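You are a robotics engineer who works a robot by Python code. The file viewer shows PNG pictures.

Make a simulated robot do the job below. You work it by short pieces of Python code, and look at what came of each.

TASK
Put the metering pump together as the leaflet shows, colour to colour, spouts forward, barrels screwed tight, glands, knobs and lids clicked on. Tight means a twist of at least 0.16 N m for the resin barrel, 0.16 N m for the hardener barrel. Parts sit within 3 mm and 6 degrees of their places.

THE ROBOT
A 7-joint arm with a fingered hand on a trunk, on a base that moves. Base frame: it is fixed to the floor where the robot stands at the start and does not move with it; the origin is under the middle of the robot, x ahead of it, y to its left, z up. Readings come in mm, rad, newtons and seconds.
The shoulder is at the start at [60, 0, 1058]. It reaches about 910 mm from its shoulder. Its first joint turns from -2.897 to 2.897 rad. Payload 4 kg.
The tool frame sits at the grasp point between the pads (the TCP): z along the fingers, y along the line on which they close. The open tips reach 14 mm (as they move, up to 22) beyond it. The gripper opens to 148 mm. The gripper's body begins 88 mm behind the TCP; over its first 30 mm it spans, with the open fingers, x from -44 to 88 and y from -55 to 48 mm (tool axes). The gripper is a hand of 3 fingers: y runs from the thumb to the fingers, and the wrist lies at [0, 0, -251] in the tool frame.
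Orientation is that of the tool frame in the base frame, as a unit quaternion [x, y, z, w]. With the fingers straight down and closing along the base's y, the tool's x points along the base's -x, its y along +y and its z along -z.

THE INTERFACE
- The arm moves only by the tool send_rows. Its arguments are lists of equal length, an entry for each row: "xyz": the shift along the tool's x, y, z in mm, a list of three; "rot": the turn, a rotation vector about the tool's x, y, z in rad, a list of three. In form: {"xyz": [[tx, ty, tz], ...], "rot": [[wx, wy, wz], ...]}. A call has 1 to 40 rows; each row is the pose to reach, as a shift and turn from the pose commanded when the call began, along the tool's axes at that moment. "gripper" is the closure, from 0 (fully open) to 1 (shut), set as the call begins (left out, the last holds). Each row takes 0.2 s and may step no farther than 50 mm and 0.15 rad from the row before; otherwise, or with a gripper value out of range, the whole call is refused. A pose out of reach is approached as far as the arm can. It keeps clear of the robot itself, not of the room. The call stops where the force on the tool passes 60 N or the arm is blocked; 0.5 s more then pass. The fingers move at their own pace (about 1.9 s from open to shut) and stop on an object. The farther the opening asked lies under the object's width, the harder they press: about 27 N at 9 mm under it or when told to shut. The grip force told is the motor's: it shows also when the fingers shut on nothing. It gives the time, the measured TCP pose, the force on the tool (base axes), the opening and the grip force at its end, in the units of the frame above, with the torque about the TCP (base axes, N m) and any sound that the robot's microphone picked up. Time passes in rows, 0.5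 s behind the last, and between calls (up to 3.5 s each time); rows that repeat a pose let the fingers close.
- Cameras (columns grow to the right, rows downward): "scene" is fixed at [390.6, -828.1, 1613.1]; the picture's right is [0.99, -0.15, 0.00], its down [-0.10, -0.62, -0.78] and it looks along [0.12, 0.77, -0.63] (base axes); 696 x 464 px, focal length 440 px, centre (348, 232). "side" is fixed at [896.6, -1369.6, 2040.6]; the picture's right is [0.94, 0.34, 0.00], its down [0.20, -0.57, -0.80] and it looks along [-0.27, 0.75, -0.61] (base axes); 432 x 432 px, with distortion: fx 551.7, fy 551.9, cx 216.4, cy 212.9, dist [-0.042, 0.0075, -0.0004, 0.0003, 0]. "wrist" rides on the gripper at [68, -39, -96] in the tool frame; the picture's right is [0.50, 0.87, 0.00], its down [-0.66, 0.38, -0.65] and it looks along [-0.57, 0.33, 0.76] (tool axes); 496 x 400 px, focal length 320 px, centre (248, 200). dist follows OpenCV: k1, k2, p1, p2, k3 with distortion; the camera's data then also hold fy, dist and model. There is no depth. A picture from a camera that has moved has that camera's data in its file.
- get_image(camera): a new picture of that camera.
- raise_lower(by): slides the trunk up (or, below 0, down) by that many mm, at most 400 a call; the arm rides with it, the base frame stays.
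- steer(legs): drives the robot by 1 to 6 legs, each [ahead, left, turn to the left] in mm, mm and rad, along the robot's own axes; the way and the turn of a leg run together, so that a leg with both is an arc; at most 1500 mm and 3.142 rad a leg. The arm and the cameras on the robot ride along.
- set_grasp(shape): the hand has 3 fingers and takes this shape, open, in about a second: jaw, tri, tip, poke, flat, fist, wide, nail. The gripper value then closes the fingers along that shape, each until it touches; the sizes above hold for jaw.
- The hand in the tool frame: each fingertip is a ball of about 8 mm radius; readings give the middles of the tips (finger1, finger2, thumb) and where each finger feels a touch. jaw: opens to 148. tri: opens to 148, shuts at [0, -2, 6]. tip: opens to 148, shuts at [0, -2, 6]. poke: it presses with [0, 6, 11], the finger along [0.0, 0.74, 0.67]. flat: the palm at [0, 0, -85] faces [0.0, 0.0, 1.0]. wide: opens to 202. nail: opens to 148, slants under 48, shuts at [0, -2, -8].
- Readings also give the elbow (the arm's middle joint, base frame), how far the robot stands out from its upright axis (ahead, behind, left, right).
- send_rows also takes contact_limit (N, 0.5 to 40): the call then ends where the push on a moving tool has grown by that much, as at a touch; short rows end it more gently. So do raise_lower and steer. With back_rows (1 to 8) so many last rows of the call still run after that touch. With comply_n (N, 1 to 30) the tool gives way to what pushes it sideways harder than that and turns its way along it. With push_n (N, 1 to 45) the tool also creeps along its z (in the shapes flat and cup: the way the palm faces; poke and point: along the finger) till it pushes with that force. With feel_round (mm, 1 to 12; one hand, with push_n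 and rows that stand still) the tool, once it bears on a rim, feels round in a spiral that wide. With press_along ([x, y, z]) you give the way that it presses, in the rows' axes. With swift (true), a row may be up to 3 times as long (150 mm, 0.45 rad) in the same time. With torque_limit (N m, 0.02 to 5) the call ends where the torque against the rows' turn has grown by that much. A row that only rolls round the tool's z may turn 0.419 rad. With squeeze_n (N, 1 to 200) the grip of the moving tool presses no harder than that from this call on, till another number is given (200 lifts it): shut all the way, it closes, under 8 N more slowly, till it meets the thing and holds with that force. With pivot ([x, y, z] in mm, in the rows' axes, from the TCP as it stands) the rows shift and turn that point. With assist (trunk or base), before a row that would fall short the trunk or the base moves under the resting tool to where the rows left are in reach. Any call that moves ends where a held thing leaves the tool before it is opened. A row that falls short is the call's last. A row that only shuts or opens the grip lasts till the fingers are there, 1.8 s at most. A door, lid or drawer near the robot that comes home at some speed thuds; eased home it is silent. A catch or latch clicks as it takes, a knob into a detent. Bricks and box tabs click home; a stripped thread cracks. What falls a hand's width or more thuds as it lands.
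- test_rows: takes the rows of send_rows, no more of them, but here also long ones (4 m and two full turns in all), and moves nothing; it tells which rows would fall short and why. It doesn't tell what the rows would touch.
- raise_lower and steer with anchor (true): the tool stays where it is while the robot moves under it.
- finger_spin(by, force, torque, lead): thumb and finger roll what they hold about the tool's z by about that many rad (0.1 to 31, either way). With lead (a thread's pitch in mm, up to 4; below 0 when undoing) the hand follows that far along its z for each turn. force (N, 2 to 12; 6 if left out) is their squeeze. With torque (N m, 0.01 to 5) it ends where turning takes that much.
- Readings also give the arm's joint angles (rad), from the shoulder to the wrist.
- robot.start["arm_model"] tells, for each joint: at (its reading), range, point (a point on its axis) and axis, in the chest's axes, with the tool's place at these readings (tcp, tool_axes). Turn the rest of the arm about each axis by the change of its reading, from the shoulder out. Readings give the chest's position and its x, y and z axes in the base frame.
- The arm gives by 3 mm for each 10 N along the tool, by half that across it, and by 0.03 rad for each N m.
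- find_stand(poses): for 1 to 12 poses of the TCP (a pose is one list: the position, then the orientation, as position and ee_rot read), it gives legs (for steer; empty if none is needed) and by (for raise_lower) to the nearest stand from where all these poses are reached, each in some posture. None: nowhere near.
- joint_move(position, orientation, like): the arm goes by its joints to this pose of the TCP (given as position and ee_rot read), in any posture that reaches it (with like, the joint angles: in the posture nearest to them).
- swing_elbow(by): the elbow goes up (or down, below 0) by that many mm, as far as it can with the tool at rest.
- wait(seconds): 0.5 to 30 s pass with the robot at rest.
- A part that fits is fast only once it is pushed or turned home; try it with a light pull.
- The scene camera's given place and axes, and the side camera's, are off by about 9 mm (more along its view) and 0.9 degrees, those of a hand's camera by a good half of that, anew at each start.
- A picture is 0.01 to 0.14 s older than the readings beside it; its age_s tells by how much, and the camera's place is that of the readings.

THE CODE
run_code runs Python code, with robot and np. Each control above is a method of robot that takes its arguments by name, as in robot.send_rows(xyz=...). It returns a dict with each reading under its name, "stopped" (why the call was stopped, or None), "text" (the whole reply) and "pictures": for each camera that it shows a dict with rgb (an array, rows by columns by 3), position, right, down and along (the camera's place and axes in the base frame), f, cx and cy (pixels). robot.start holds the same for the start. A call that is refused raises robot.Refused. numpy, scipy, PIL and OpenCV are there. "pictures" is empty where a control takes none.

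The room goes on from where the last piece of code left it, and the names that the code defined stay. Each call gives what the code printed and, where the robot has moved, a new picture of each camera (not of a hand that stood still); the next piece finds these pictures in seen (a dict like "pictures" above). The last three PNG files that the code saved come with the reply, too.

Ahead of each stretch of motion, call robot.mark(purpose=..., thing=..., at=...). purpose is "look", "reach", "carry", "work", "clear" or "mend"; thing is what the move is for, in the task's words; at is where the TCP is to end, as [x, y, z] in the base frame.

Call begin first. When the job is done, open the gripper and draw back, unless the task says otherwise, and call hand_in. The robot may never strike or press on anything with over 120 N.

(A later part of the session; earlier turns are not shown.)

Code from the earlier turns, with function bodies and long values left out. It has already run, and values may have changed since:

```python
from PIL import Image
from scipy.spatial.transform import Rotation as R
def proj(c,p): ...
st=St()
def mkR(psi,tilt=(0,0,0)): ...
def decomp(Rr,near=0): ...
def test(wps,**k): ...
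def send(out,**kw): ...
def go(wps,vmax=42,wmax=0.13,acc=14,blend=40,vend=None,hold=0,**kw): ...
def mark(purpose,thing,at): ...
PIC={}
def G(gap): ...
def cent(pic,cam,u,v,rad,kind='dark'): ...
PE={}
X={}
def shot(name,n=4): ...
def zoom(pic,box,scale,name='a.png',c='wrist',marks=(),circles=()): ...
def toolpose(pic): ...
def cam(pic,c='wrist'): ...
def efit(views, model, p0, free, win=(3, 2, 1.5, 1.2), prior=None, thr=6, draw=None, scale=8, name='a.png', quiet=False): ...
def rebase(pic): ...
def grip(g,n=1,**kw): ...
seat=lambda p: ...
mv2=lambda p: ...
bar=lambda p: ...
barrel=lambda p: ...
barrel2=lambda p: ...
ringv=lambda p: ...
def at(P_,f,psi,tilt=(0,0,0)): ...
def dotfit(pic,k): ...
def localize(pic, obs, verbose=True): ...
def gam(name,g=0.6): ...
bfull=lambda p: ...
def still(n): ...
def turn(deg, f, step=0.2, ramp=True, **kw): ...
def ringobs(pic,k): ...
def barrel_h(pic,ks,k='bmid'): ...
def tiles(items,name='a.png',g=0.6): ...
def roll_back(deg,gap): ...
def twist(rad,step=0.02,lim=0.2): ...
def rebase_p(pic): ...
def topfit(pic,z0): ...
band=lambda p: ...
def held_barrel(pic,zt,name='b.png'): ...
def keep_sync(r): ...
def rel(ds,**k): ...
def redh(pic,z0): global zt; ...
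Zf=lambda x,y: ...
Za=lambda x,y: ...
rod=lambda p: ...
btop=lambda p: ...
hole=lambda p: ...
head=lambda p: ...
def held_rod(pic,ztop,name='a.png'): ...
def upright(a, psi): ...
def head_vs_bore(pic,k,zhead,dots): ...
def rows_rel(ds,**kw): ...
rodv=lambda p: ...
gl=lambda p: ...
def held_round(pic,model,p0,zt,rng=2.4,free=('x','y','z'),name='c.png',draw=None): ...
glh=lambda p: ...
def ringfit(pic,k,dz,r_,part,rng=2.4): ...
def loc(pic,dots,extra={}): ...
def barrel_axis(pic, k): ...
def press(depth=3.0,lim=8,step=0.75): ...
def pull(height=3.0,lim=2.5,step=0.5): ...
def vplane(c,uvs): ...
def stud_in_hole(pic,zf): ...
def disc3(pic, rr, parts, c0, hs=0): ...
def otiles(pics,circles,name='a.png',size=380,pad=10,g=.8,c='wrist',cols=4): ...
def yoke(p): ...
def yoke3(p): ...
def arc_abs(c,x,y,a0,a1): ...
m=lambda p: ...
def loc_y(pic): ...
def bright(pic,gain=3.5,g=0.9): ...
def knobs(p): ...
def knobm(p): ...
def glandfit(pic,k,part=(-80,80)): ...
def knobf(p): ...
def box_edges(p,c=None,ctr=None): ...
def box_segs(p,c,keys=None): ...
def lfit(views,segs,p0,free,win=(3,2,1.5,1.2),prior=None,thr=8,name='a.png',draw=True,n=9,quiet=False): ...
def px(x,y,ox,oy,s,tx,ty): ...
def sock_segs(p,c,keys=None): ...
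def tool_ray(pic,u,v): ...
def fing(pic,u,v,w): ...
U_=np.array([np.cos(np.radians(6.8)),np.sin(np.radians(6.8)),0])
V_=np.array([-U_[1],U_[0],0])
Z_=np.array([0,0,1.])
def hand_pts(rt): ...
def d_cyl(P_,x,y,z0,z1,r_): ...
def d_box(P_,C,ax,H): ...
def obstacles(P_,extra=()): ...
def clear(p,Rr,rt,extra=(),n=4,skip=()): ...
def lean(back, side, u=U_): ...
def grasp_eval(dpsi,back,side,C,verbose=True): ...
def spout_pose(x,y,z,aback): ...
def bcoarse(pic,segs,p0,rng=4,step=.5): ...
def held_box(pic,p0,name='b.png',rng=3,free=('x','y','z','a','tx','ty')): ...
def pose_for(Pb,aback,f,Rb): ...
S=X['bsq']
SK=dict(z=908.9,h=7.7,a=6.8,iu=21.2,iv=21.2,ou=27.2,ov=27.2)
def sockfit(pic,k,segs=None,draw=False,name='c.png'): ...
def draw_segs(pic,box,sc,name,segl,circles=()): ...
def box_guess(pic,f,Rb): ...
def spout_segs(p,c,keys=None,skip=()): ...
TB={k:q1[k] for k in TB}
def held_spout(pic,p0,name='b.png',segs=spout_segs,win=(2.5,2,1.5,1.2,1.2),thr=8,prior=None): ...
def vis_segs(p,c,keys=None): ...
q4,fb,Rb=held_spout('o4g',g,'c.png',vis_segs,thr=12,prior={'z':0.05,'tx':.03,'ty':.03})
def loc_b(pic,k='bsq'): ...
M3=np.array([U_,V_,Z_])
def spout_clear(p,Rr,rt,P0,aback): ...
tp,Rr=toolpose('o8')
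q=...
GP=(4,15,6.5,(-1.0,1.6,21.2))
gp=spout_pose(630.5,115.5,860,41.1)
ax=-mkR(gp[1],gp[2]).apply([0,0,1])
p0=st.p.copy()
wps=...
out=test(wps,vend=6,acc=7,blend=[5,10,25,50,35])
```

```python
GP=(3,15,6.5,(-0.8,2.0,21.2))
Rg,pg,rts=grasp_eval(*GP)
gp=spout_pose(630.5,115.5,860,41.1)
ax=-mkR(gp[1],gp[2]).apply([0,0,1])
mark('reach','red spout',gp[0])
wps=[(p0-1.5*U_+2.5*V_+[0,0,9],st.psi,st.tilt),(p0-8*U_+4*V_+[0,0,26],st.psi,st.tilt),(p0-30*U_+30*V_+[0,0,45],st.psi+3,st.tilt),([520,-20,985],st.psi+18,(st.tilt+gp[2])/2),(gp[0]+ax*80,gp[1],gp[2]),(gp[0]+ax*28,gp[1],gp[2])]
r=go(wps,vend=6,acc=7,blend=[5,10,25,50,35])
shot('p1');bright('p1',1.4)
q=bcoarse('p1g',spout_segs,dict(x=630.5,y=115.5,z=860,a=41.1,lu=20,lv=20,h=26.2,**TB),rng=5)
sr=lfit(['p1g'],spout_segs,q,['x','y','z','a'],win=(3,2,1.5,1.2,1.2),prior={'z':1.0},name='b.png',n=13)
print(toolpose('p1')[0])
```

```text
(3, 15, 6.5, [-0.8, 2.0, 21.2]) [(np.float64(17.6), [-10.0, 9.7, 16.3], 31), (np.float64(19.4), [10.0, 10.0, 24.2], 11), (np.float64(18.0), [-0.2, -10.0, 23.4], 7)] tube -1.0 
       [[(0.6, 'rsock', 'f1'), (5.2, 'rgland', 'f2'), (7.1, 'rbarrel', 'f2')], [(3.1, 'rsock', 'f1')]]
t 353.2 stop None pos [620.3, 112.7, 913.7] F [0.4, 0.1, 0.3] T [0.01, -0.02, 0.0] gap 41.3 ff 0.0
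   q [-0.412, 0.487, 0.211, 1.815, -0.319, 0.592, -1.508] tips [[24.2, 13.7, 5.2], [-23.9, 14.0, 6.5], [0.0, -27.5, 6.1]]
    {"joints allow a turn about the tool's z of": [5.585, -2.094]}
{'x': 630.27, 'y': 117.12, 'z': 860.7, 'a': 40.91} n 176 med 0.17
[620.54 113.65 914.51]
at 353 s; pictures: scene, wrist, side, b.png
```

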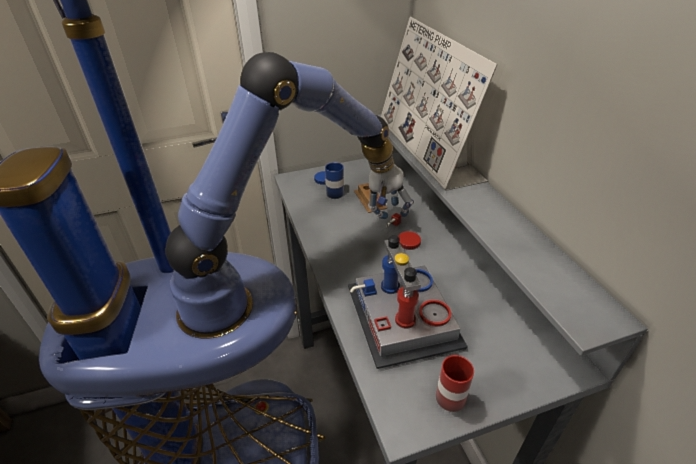

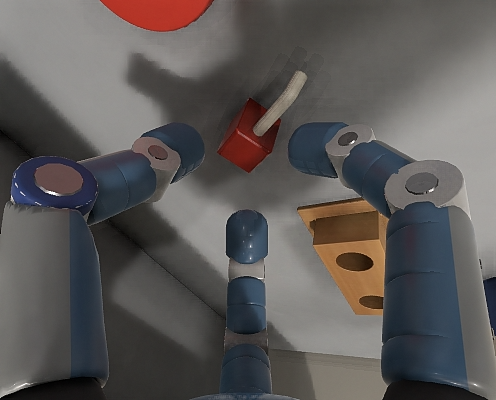

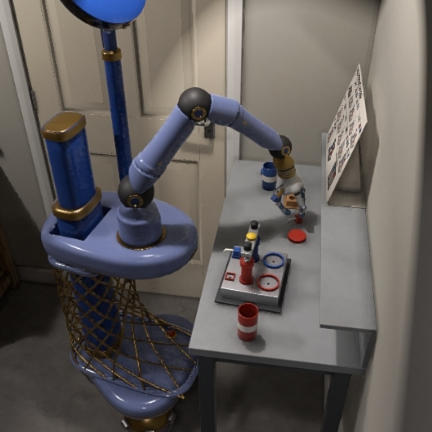

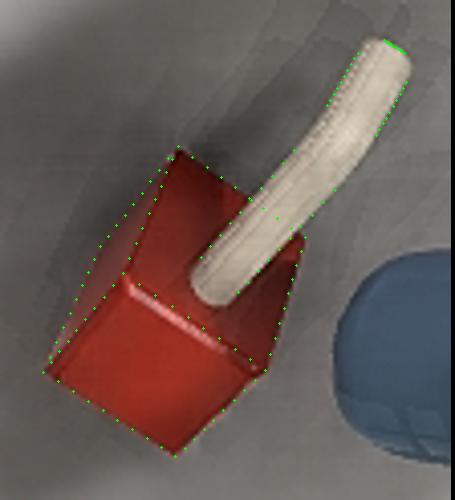

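```python
rebase_p('p1')
gp=spout_pose(sr['x'],sr['y'],sr['z'],sr['a'])
r=go([gp],acc=7,vend=3)
shot('p2');bright('p2',1.4)
q=bcoarse('p2g',spout_segs,dict(sr),rng=3)
q2,f_,R_=held_spout('p2g',dict(q,tx=0,ty=0),'b.png',prior={'z':1.5,'tx':.002,'ty':.002})
```

```text
t 354.3 stop None pos [627.4, 117.3, 887.0] F [0.2, 0.4, 0.0] T [-0.04, 0.0, 0.01] gap 41.3 ff 0.0
   q [-0.431, 0.552, 0.19, 1.805, -0.347, 0.539, -1.482] tips [[24.2, 13.7, 5.2], [-23.9, 14.0, 6.5], [0.0, -27.5, 6.1]]
    {"joints allow a turn about the tool's z of": [5.585, -2.094]}
{'x': 630.59, 'y': 117.25, 'z': 861.36, 'a': 41.2, 'tx': 0.0, 'ty': 0.006} n 181 med 0.16
grip centre in block frame [-0.32  2.08 20.57] f [ 5.18  0.6  25.01] tilt deg [0.02 0.36]
at 354 s; pictures: scene, wrist, side, b.png
```

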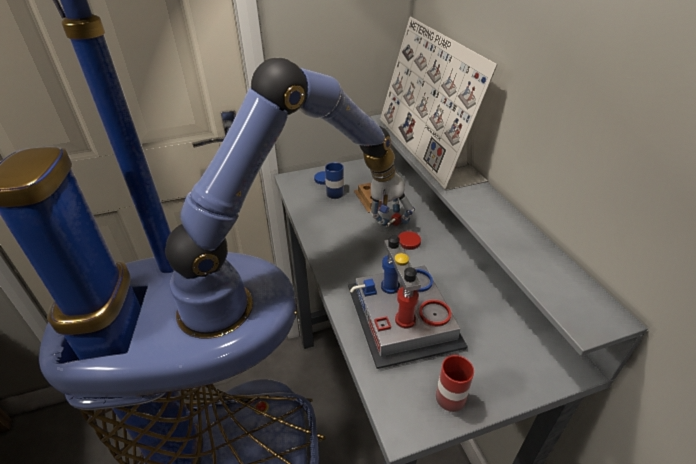

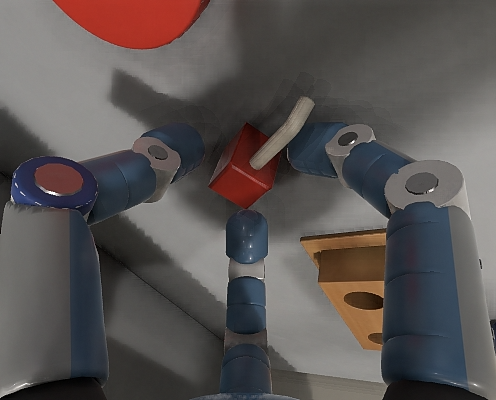

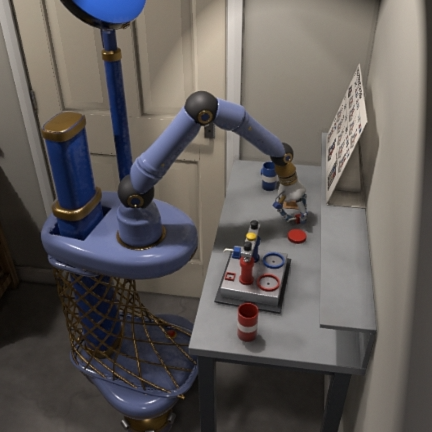

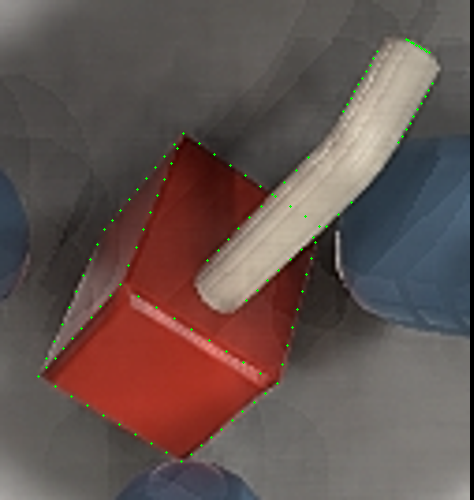

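```python
r=grip(G(8),squeeze_n=7.5)
shot('p3');bright('p3',1.4)
q3,fb,Rb=held_spout('p3g',box_guess('p3',f_,R_),'b.png',vis_segs,win=(4,3,2,1.5,1.2,1.2))
S=X['rsq']
fin=pose_for(S,6.8,fb,Rb);print(fin,np.degrees(fin[2]))
BS=[('bspout',(*X['bsq'][:2],900,935.5,14.2)),('btube',(*(X['bsq']-28*U_)[:2],900,932,16))]
for h in (0,4,10,20): print(h,clear(fin[0]+[0,0,h],mkR(*fin[1:]),18.3,BS),clear(fin[0]+[0,0,h],mkR(*fin[1:]),28,BS,n=2))
rebase_p('p3'); st.p=(st.p+np.array(st.last['position']))/2
p0=st.p.copy()
hov=(fin[0]+[0,0,19]-7*U_+1.0*V_,fin[1],fin[2])
wps=[(p0+[-6,-4,70],st.psi,st.tilt),([470,-70,990],25,(st.tilt+hov[2])/2),(hov[0]-45*U_+30*V_+[0,0,36],hov[1]+1,hov[2]),(hov[0]-8*U_+[0,0,16],hov[1],hov[2]),hov]
out=test(wps,vend=4,blend=[35,70,35,14])
for o in out: print(o[:4].round(0),clear(o[:3],mkR(o[3],o[4:]),18.3,BS,n=1))
```

```text
t 355.5 stop None pos [627.1, 117.1, 886.6] F [0.4, -0.3, 0.8] T [0.01, -0.04, 0.01] gap 24.9 ff 7.3
   q [-0.431, 0.552, 0.19, 1.806, -0.347, 0.538, -1.48] tips [[15.8, 8.0, 4.3], [-16.0, 8.6, 5.0], [-0.2, -19.0, 5.0]]
    {'mean force': [-0.26, 0.19, 0.07], 'touch': [[11.5, 7.7, 5.7], [-10.6, 6.7, 4.3], [0.3, -13.4, 3.7]], "joints allow a turn about the tool's z of": [5.585, -2.094]}
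{'x': 631.71, 'y': 117.62, 'z': 862.15, 'a': 40.43, 'tx': 0.026, 'ty': -0.036} n 170 med 0.2
grip centre in block frame [-0.83  2.42 19.38] f [ 3.53 -0.12 24.23] tilt deg [ 1.47 -2.05]
(array([ 515.72, -263.26,  933.2 ]), np.float64(10.504242495199584), array([-0.08, -0.23, -0.  ])) [ -4.56 -13.45  -0.  ]
0 [(-0.4, 'rsock', 'f1'), (5.5, 'rgland', 'f2'), (7.0, 'block', 'f1'), (7.3, 'rbarrel', 'f2')] [(4.4, 'rsock', 'f1'), (5.8, 'rgland', 'f2')]
4 [(3.3, 'rsock', 'f1'), (4.8, 'rgland', 'f2'), (6.6, 'yoke', 'f2'), (7.3, 'rbarrel', 'f2')] [(4.5, 'yoke', 'f2'), (5.1, 'rgland', 'f2')]
10 [(4.0, 'rgland', 'f2'), (4.2, 'yoke', 'f2'), (7.3, 'rbarrel', 'f2'), (9.2, 'rsock', 'f1')] [(1.3, 'yoke', 'f2'), (3.8, 'rgland', 'f2')]
20 [(0.2, 'yoke', 'f2'), (2.8, 'rgland', 'f2'), (7.3, 'rbarrel', 'f2'), (8.1, 'button', 'f2')] [(-3.2, 'yoke', 'f2'), (2.0, 'rgland', 'f2')]
16 every row is in reach
fingertips at the last pose, as now bent (base frame): [[492.0, -258.0, 941.0], [523.0, -251.0, 948.0], [512.0, -282.0, 948.0]]
[626. 117. 900.  44.] [(22.2, 'bench', 'f1')]
[624. 115. 927.  44.] [(47.6, 'shelf', 'th')]
[607.  97. 958.  42.] [(66.4, 'shelf', 'th')]
[582.  65. 965.  39.] [(87.5, 'bench', 'f1')]
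[556.  34. 971.  36.] [(92.8, 'yoke', 'cam')]
[530.   2. 977.  32.] [(89.4, 'yoke', 'cam')]
[504. -30. 982.  29.] [(65.3, 'yoke', 'th')]
[484. -65. 987.  26.] [(46.7, 'yoke', 'th')]
[ 471. -104.  989.   22.] [(47.5, 'yoke', 'th')]
[ 466. -145.  989.   19.] [(46.4, 'btube', 'th')]
[ 463. -186.  989.   16.] [(40.8, 'yoke', 'f2')]
[ 464. -227.  987.   12.] [(42.6, 'yoke', 'f2')]
[ 482. -252.  978.   11.] [(27.0, 'yoke', 'f2')]
[ 499. -262.  967.   11.] [(10.6, 'yoke', 'f2')]
[ 507. -263.  956.   11.] [(7.0, 'yoke', 'f2')]
[ 509. -263.  952.   11.] [(7.1, 'yoke', 'f2')]
at 356 s; pictures: scene, wrist, side, b.png
```

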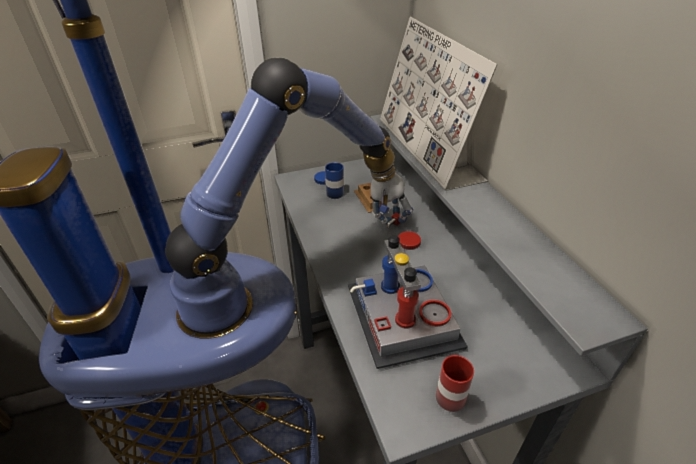

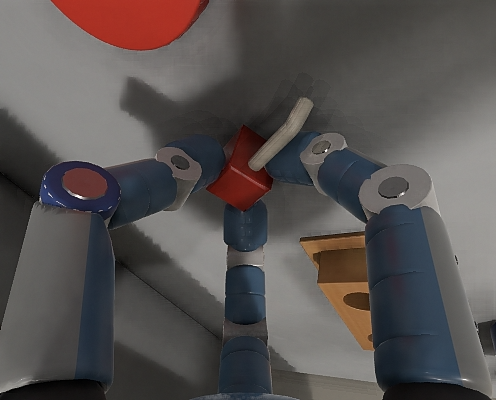

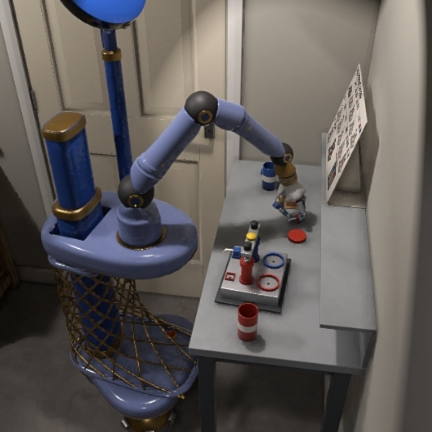

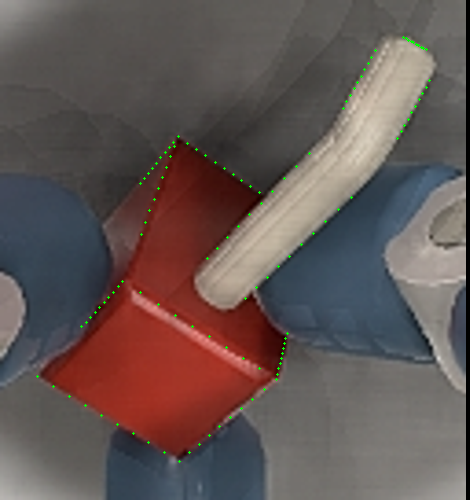

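```python
mark('carry','red spout',fin[0])
hov=(fin[0]+[0,0,16]-8*U_+1.5*V_,fin[1],fin[2])
wps=[(p0+[-6,-4,70],st.psi,st.tilt),([470,-70,990],25,(st.tilt+hov[2])/2),(hov[0]-45*U_+30*V_+[0,0,38],hov[1]+1,hov[2]),(hov[0]-9*U_+[0,0,16],hov[1],hov[2]),hov]
r=go(wps,vend=4,blend=[35,70,35,14],squeeze_n=10)
shot('p4');bright('p4',1.3)
Image.fromarray(PIC['p4']['wrist']['rgb']).resize((992,800),Image.BICUBIC).save('a.png')
print({k:proj(cam('p4'),X[k]).round(1) for k in ['bsq','rsq','bbig','rbig']})
```

```text
t 359.0 stop None pos [506.5, -263.1, 949.0] F [-0.4, 0.4, 0.2] T [-0.03, -0.01, -0.01] gap 24.4 ff 9.7
   q [-0.003, -0.009, -0.304, 2.368, -0.017, 0.531, -2.042] tips [[15.8, 8.0, 4.3], [-16.0, 8.6, 5.0], [-0.3, -18.5, 5.1]]
    {'touch': [[10.1, 7.2, 6.4], [-11.1, 7.0, 4.9], [0.0, -13.1, 4.3]], "joints allow a turn about the tool's z of": [5.061, -0.873]}
{'bsq': array([373. , 226.5]), 'rsq': array([243.2, 138. ]), 'bbig': array([266.4, 280.6]), 'rbig': array([166.3, 227. ])}
at 359 s; pictures: scene, wrist, side, a.png
```

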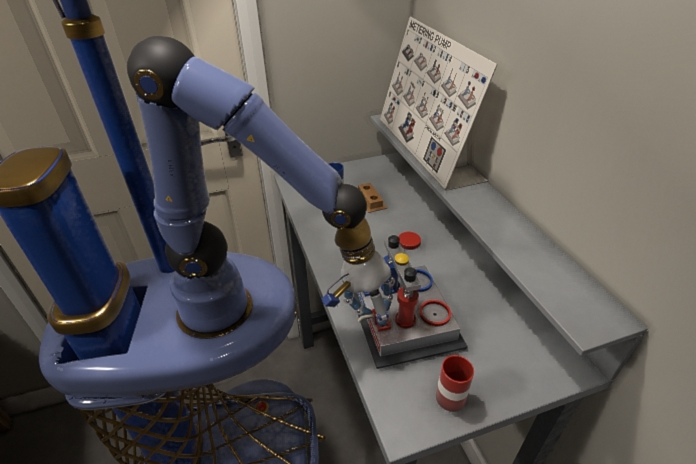

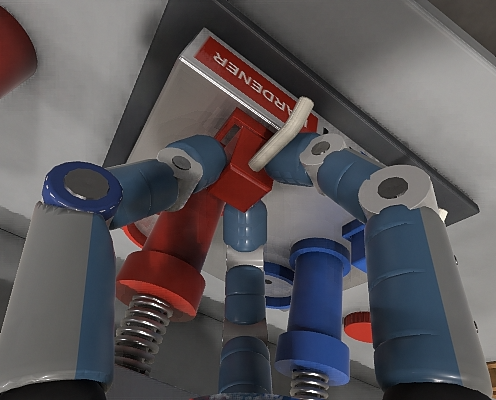

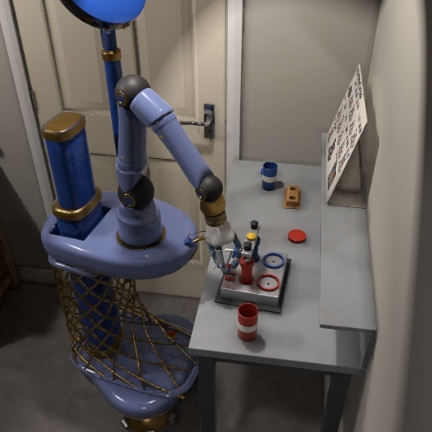

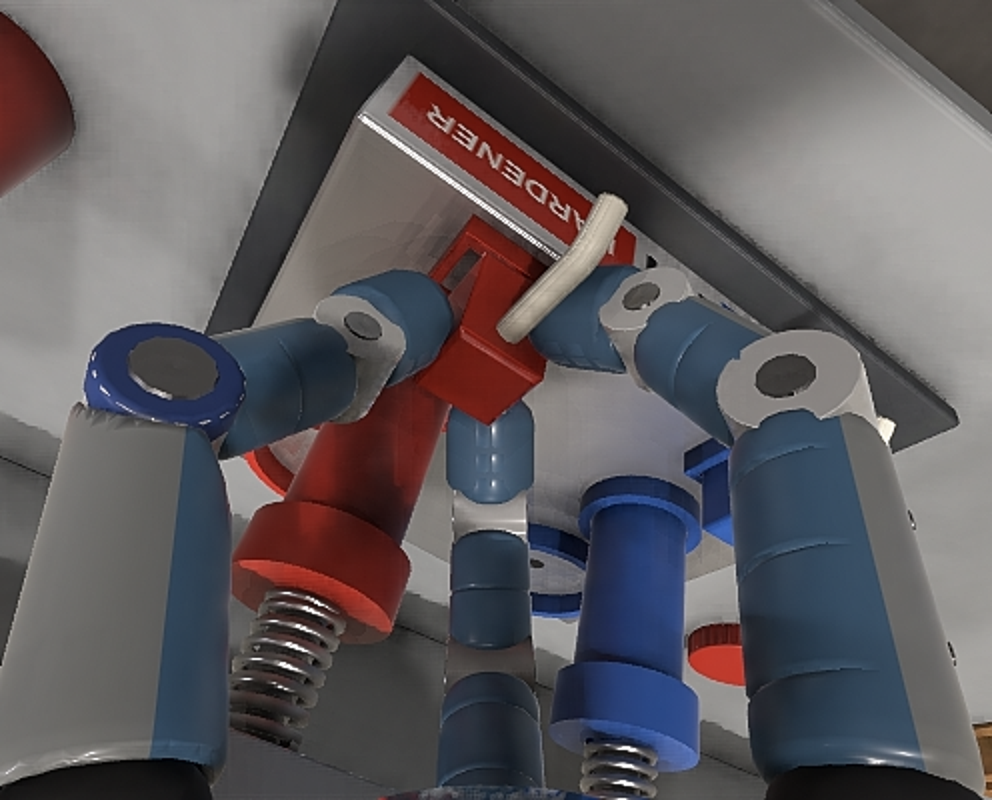

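```python
def corner_segs(p,c,keys=None):
    a=np.radians(p['a']);u=np.array([np.cos(a),np.sin(a),0]);v=np.array([-u[1],u[0],0]);C=np.array([p['x'],p['y'],p['z']]);h=13.65
    K=C-h*u-h*v
    return {'f':(K,K+13*v),'s':(K,K+20*u)}
X['rsqc']=X['rsq']-13.65*U_-13.65*V_;X['bsqc']=X['bsq']-13.65*U_-13.65*V_
def cornerfit(pic,k):
    q=bcoarse(pic,corner_segs,dict(SK,x=X[k][0],y=X[k][1]),rng=2.0);q=lfit([pic],corner_segs,q,['x','y'],win=(1.5,1.2,1.2),draw=False,quiet=True)
    P_=np.array([q['x'],q['y'],908.9]);return proj(cam(pic),P_-13.65*U_-13.65*V_),(P_-X[k])@M3.T
for pc in ('o4','o5','o6','o8','o9'): print(pc,cornerfit(pc,'bsq')[1])
def loc_r(pic):
    loc(pic,['bbig'],{'rgt':glandfit(pic,'rgt',(-100,100)),'bgt':glandfit(pic,'bgt',(-100,100)),'rsqc':cornerfit(pic,'rsq')[0]});bright(pic,1.3)
    print('corner',cornerfit(pic,'rsq')[1])
def show_r(pic):
    g=box_guess(pic,fb,Rb);c=cam(pic);S=X['rsq']
    print('block rel socket u,v,z',(np.array([g['x'],g['y'],g['z']])-S)@M3.T,g['a'],np.degrees([g['tx'],g['ty']]))
    draw_segs(pic+'g',(195,100,305,200),10,'a.png',[(sock_segs(dict(SK,x=S[0],y=S[1]),c),(255,255,0)),(box_segs(g,c),(0,255,0))])
loc_r('p4')
q4,f4,R4=held_spout('p4g',box_guess('p4',fb,Rb),'c.png',vis_segs,thr=10,prior={'z':0.4,'tx':.03,'ty':.03})
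print(fb,f4)
fb,Rb=f4,R4
show_r('p4')
```

```text
o4 [-0.2  -0.18 -0.02]
o5 [-0.34 -0.28 -0.02]
o6 [-0.2  -0.32 -0.02]
o8 [-0.1  -0.31 -0.02]
o9 [-0.31 -0.27 -0.02]
p4 PE [ -1.81  -1.52   2.31  -6.4    1.75 -10.49] res [-1.28 -0.79 -0.56 -1.96  2.45  1.04 -0.9   1.48] tool [ 508.41 -262.78  948.06]
corner [-0.99  0.02 -0.07]
{'x': 510.42, 'y': -265.56, 'z': 924.48, 'a': 7.7, 'tx': -0.003, 'ty': -0.011} n 156 med 0.21
grip centre in block frame [-0.27  2.38 18.76] f [ 3.9 -0.1 23.5] tilt deg [-0.17 -0.66]
[ 3.53 -0.12 24.23] [ 3.9 -0.1 23.5]
block rel socket u,v,z [-7.47  1.29 15.52] 7.701752055937094 [-0.17 -0.66]
at 359 s; pictures: c.png, a.png
```

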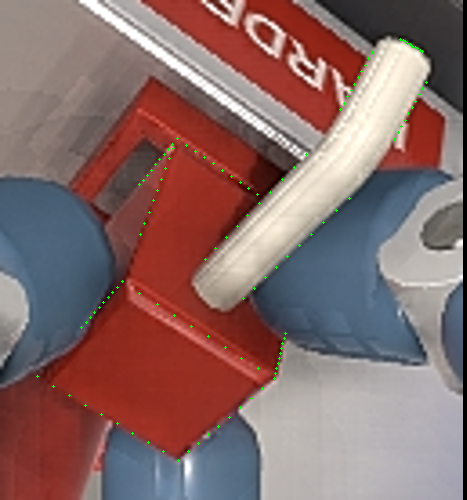

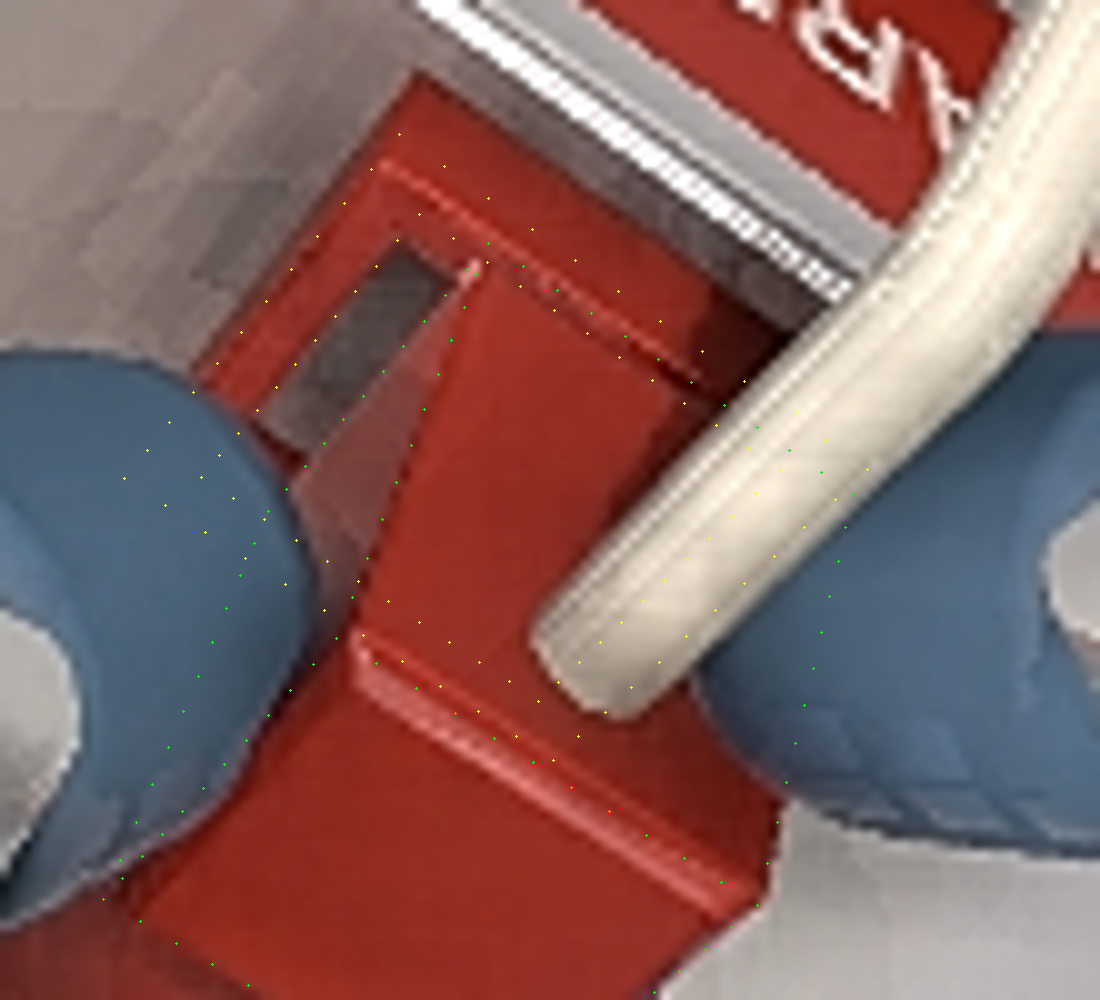

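```python
PE.pop('p4',None);PE.pop('p4g',None)
X['rsqc']=X['rsq']-13.85*U_-13.9*V_
localize('p4',{'rsqc':np.array([237.0,107.1]),'bbig':np.array(cent('p4','wrist',269,282,5))})
ex={'rsqc':np.array([237.0,107.1]),'bbig':np.array(cent('p4','wrist',269,282,5))}
def gl2(pic,k,part):
    x,y,z=X[k];m=lambda p:[(p['x'],p['y'],z,20.45,part)]
    q=efit([pic],m,dict(x=x,y=y),['x','y'],win=(2,1.5,1.2),draw=False,quiet=True);print(k,q['x']-x,q['y']-y);return proj(cam(pic),[q['x'],q['y'],z])
ex['rgt']=gl2('p4','rgt',(-110,110));ex['bgt']=gl2('p4','bgt',(-110,110))
localize('p4',ex);bright('p4',1.3)
zoom('p4g',(100,220,380,400),4.5,'b.png',circles=[(*X['rgt'],20.45),(*X['bgt'],20.45),(*X['bbig'],3.9)])
show_r('p4')
```

```text
p4 PE [-1.06 -1.19 -0.49  0.47  0.42 -1.49] res [-0.11 -0.09  0.12  0.06] tool [ 505.93 -263.65  949.38]
rgt 2.265647735512971 0.808786615743486
bgt 1.3935989407665375 2.2924196345938697
p4 PE [-1.21 -1.82  0.75 -1.52  1.06 -0.45] res [-0.17 -0.18  0.27  0.49  0.18 -0.07 -0.24 -0.14] tool [ 506.64 -263.44  948.31]
block rel socket u,v,z [-9.49  0.92 15.75] 7.238941826974117 [ 0.01 -0.25]
at 359 s; pictures: b.png, a.png
```

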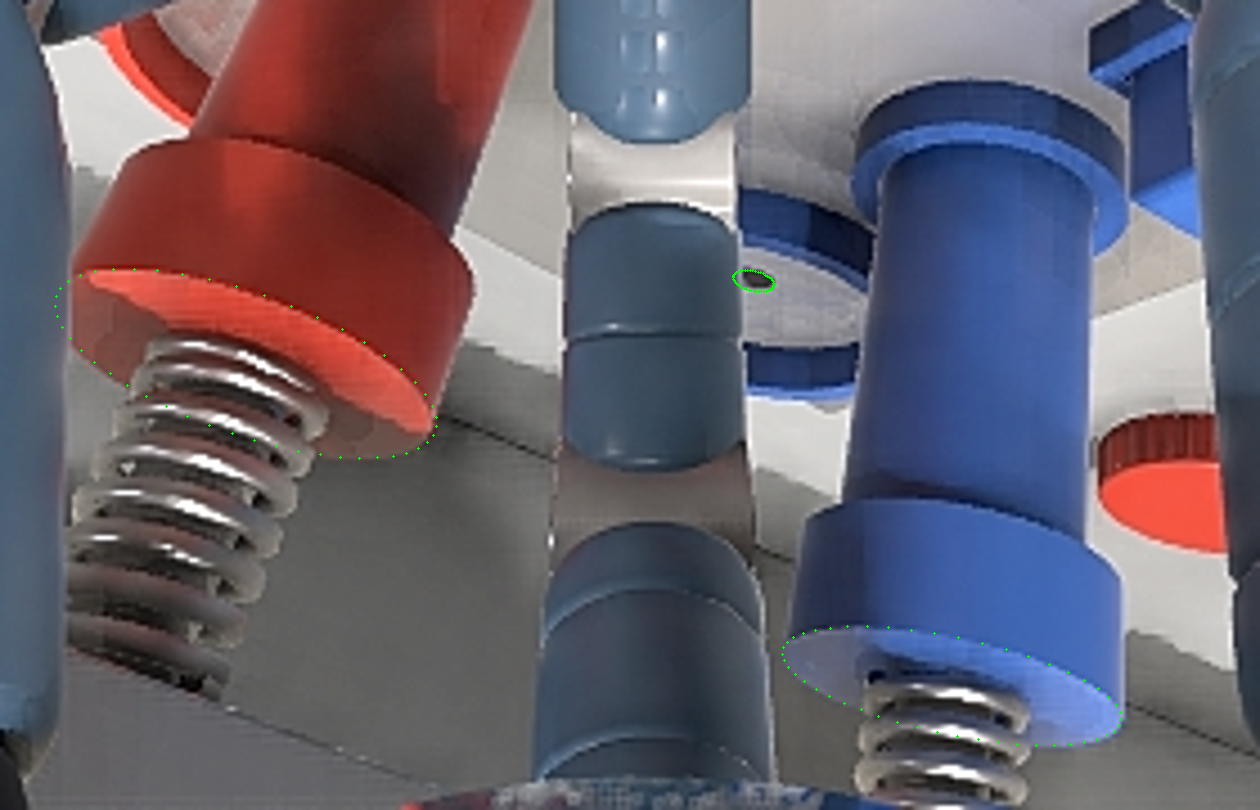

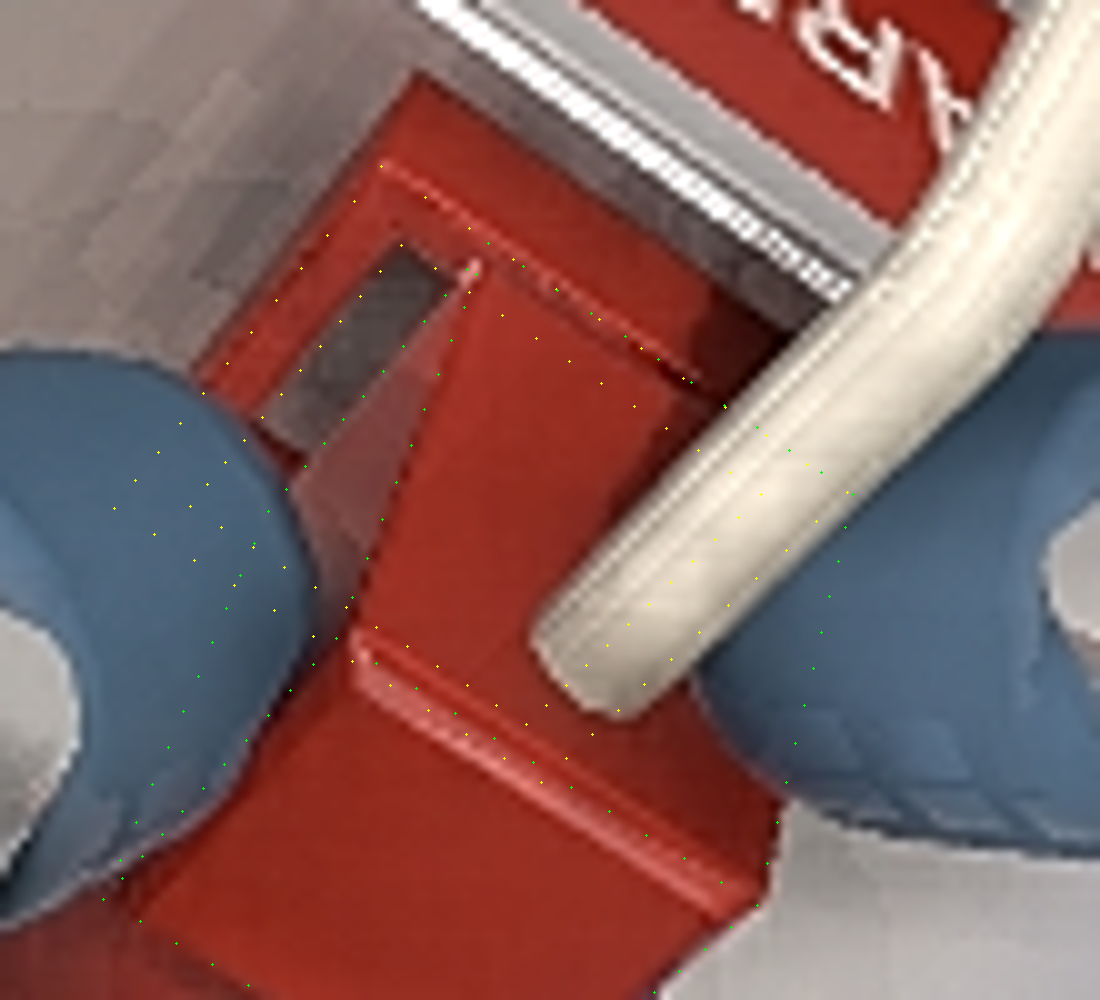

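```python
rebase('p4')
tg=pose_for(S-0.3*U_-0.45*V_+[0,0,7.7+2.0],6.8,fb,Rb);print(tg,st.p,st.psi,st.tilt)
print(clear(tg[0],mkR(*tg[1:]),18))
r=go([(tg[0]+[0,0,2.5]-2*U_,tg[1],tg[2]),tg],acc=3,vend=1.5,blend=3)
shot('p5')
def loc_r(pic):
    PE.pop(pic,None)
    c=cam(pic);u=proj(c,X['bbig']);ex={'bbig':np.array(cent(pic,'wrist',*u,5)),'rsqc':None}
    q=bcoarse(pic,corner_segs,dict(SK,x=S[0],y=S[1]),rng=3.0);q=lfit([pic],corner_segs,q,['x','y'],win=(1.5,1.2,1.2),draw=False,quiet=True)
    ex['rsqc']=proj(c,np.array([q['x'],q['y'],908.9])-13.65*U_-13.65*V_)
    localize(pic,{'rsqc':ex['rsqc']})
    ex['rgt']=gl2(pic,'rgt',(-110,110));ex['bgt']=gl2(pic,'bgt',(-110,110));ex.pop('bbig')
    localize(pic,ex);bright(pic,1.3)
loc_r('p5');show_r('p5')
```

```text
(array([ 516.05, -263.7 ,  942.27]), np.float64(10.356320060262977), array([-0.08, -0.23, -0.  ])) [ 506.64 -263.44  948.31] 10.783544214545929 [-0.08 -0.24 -0.  ]
[(3.5, 'rgland', 'f2'), (4.3, 'yoke', 'f2'), (6.8, 'rbarrel', 'f2'), (8.3, 'rsock', 'f1')]
t 360.3 stop None pos [517.5, -263.3, 941.5] F [-0.3, 0.3, -1.4] T [0.01, 0.01, 0.01] gap 24.7 ff 10.0
   q [-0.005, 0.033, -0.3, 2.347, -0.002, 0.511, -2.04] tips [[15.3, 8.7, 5.6], [-15.3, 7.6, 5.4], [-0.3, -18.5, 5.1]]
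    {'touch': [[9.7, 7.5, 6.3], [-11.1, 5.6, 4.1], [-0.2, -12.7, 3.3]], "joints allow a turn about the tool's z of": [5.061, -0.873]}
p5 PE [-1.73  0.73  0.19 -0.82 -1.54 -0.76] res [-0.1   0.06] tool [ 519.23 -263.49  942.39]
rgt 4.1318353616774175 0.5795330453893257
bgt 3.6708102435201226 1.8745473777852055
p5 PE [-1.98 -0.44  1.31 -5.7   5.02 -8.03] res [-0.73  0.34  0.19 -0.69  0.54  0.43] tool [ 519.42 -262.98  941.13]
block rel socket u,v,z [ 3.38 -0.15  8.57] 7.168995623231216 [ 0.01 -0.55]
at 360 s; pictures: scene, wrist, side, a.png
```

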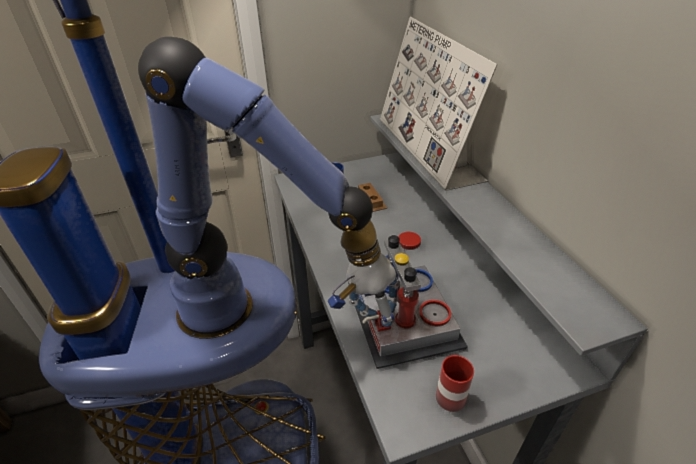

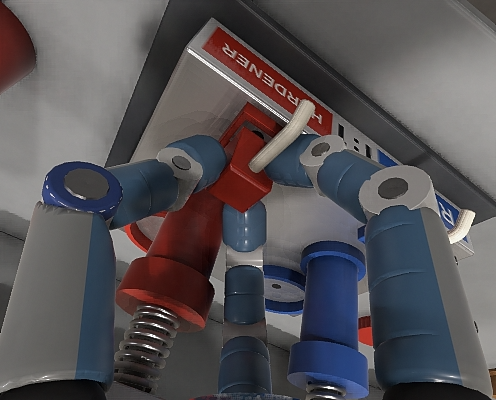

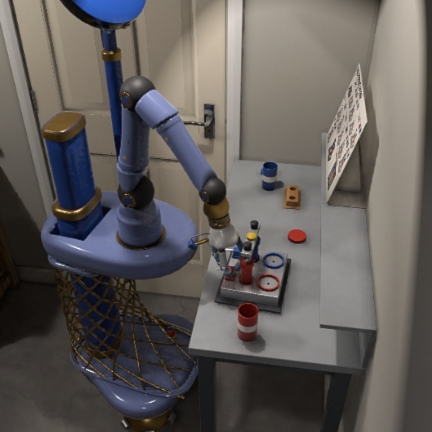

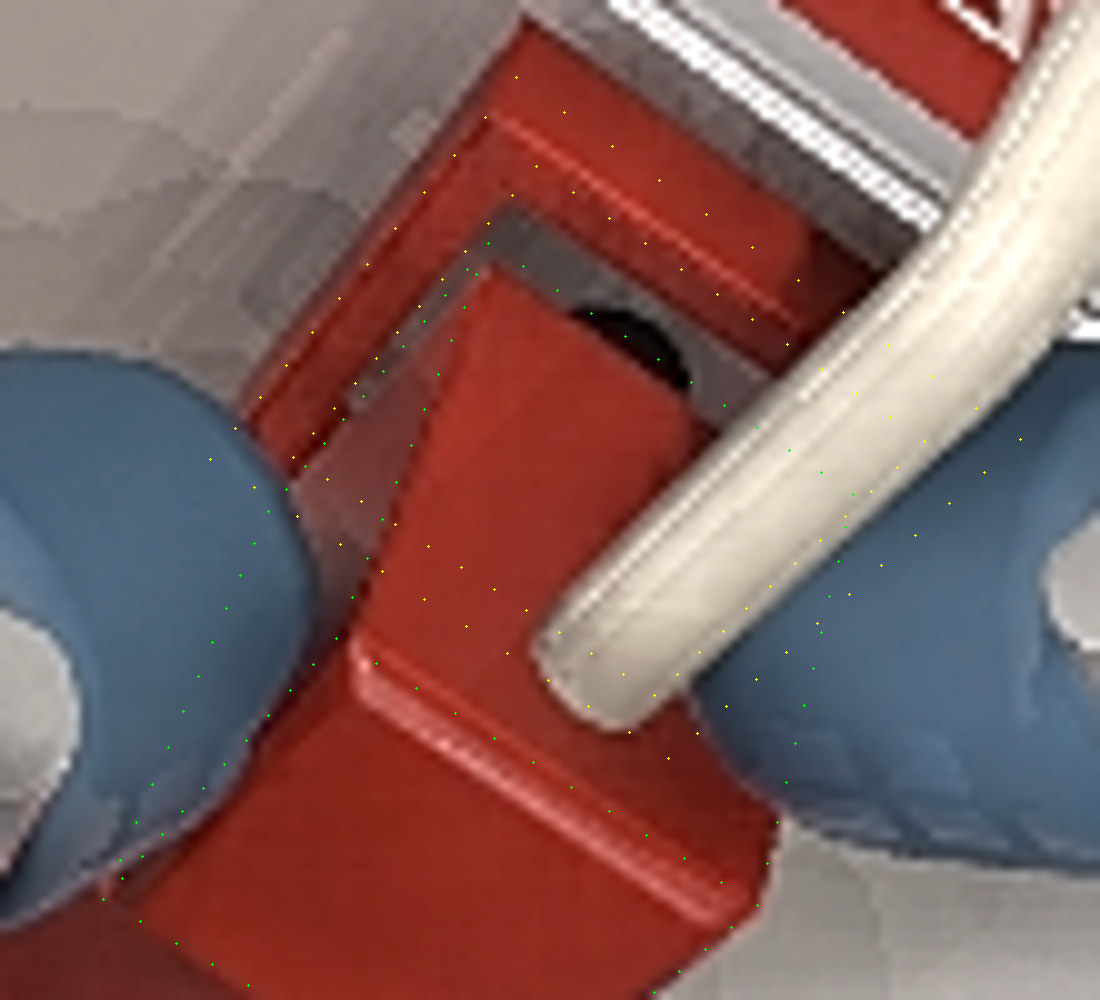

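```python
def loc_r(pic,uv):
    PE.pop(pic,None);ex={'rsqc':np.array(uv,float)}
    localize(pic,ex,False)
    ex['bbig']=np.array(cent(pic,'wrist',*proj(cam(pic),X['bbig']),5));localize(pic,ex,False)
    ex['rgt']=gl2(pic,'rgt',(-110,110));ex['bgt']=gl2(pic,'bgt',(-110,110))
    localize(pic,ex);bright(pic,1.3)
loc_r('p5',(247.6,101.5))
q5,f5,R5=held_spout('p5g',box_guess('p5',fb,Rb),'c.png',vis_segs,thr=10,win=(3,2.5,2,1.5,1.2),prior={'z':0.3,'tx':.03,'ty':.03})
fb,Rb=f5,R5
show_r('p5')
```

```text
rgt 0.815341031422463 -0.05431082398519038
bgt 0.7401044263849599 0.93303942938158
p5 PE [-0.34 -0.93 -0.93 -2.27 -0.13 -1.71] res [-0.21 -0.32  0.06  0.37  0.34  0.08 -0.21  0.01] tool [ 516.91 -263.52  941.69]
{'x': 520.2, 'y': -265.51, 'z': 917.56, 'a': 5.07, 'tx': 0.014, 'ty': -0.029} n 155 med 0.19
grip centre in block frame [-1.38  1.98 19.33] f [ 2.52  0.46 24.31] tilt deg [ 0.79 -1.63]
block rel socket u,v,z [2.25 0.18 8.59] 5.07437510507843 [ 0.79 -1.63]
at 360 s; pictures: c.png, a.png
```

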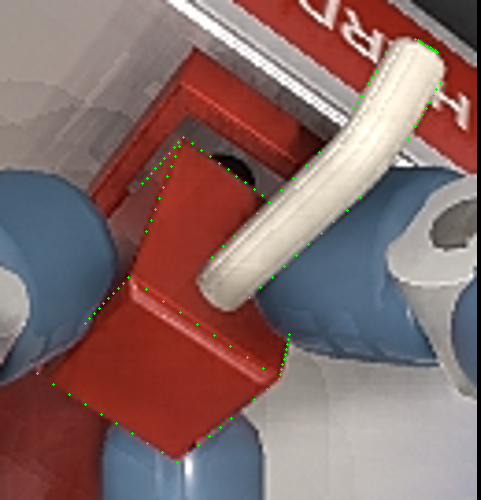

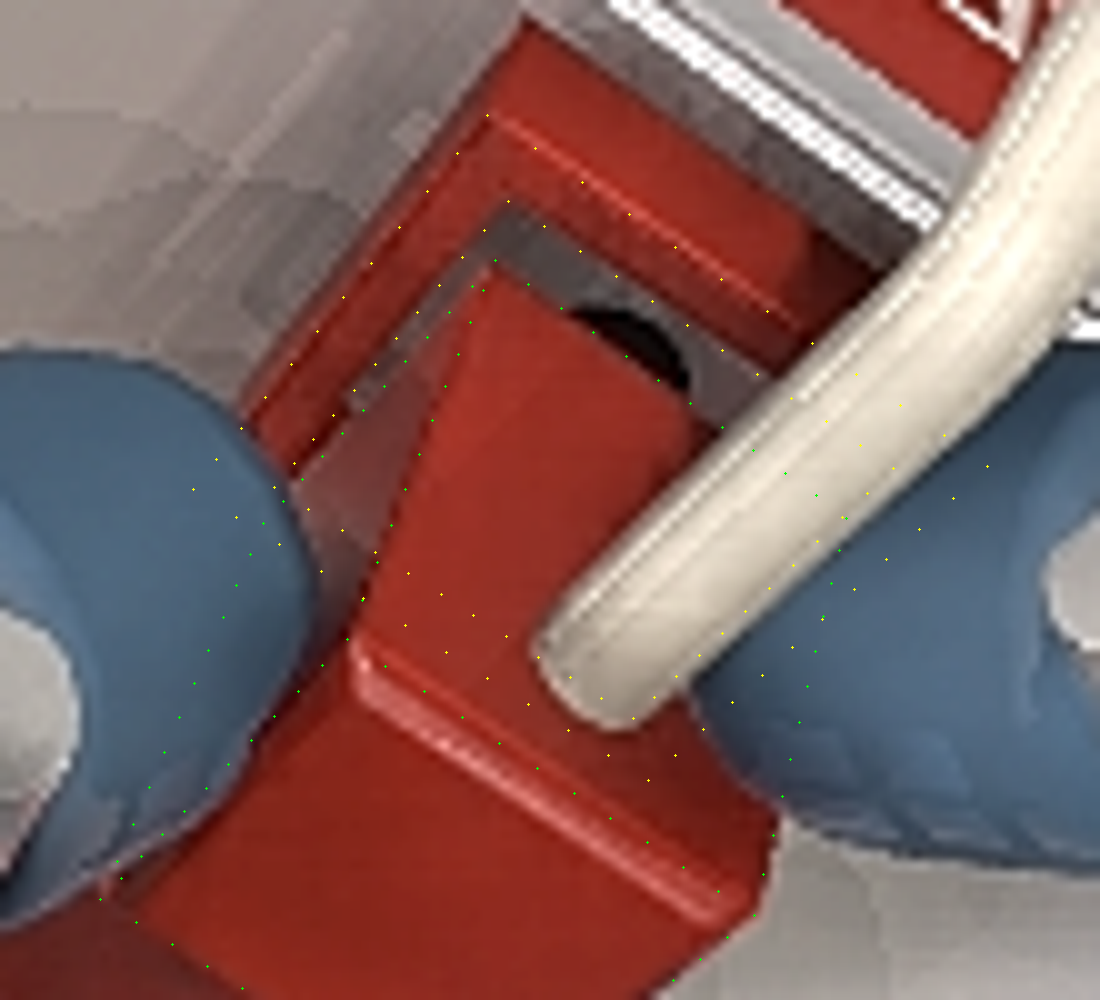

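```python
d=-1.15*U_+0.2*V_
dz=[0.0,0.6,1.5,2.5,3.5,4.7,6,7.2,8.3,9.3,10.3,11.3]
p0=st.p.copy();Rn=R.from_euler('z',1.4,degrees=True)*st.R;ps_,ti_=decomp(Rn,st.psi)
r=send(np.array([np.r_[p0+d+[0,0,-z],ps_,ti_] for z in dz]),contact_limit=3.0)
shot('p6');bright('p6',1.3)
zoom('p6g',(195,100,305,200),10,'a.png')
```

```text
t 362.3 stop stopped in row 8: the force on the tool changed by as much as was asked; the commanded pose now lies on the row's line, as far along as the tool got pos [514.3, -262.6, 938.7] F [1.2, -0.4, -0.3] T [-0.02, 0.01, -0.02] gap 24.5 ff 9.5
   q [0.0, 0.038, -0.3, 2.354, 0.014, 0.504, -2.079] tips [[15.3, 8.7, 5.6], [-15.6, 9.0, 5.1], [-0.3, -18.5, 5.1]]
    {'touch': [[9.7, 6.7, 6.6], [-10.9, 7.1, 3.6], [-0.5, -13.3, 4.2]], "joints allow a turn about the tool's z of": [5.061, -0.873], 'stopped in row 8': "the force on the tool changed by as much as was asked; the commanded pose now lies on the row's line, as far along as the tool got"}
at 362 s; pictures: scene, wrist, side, a.png
```

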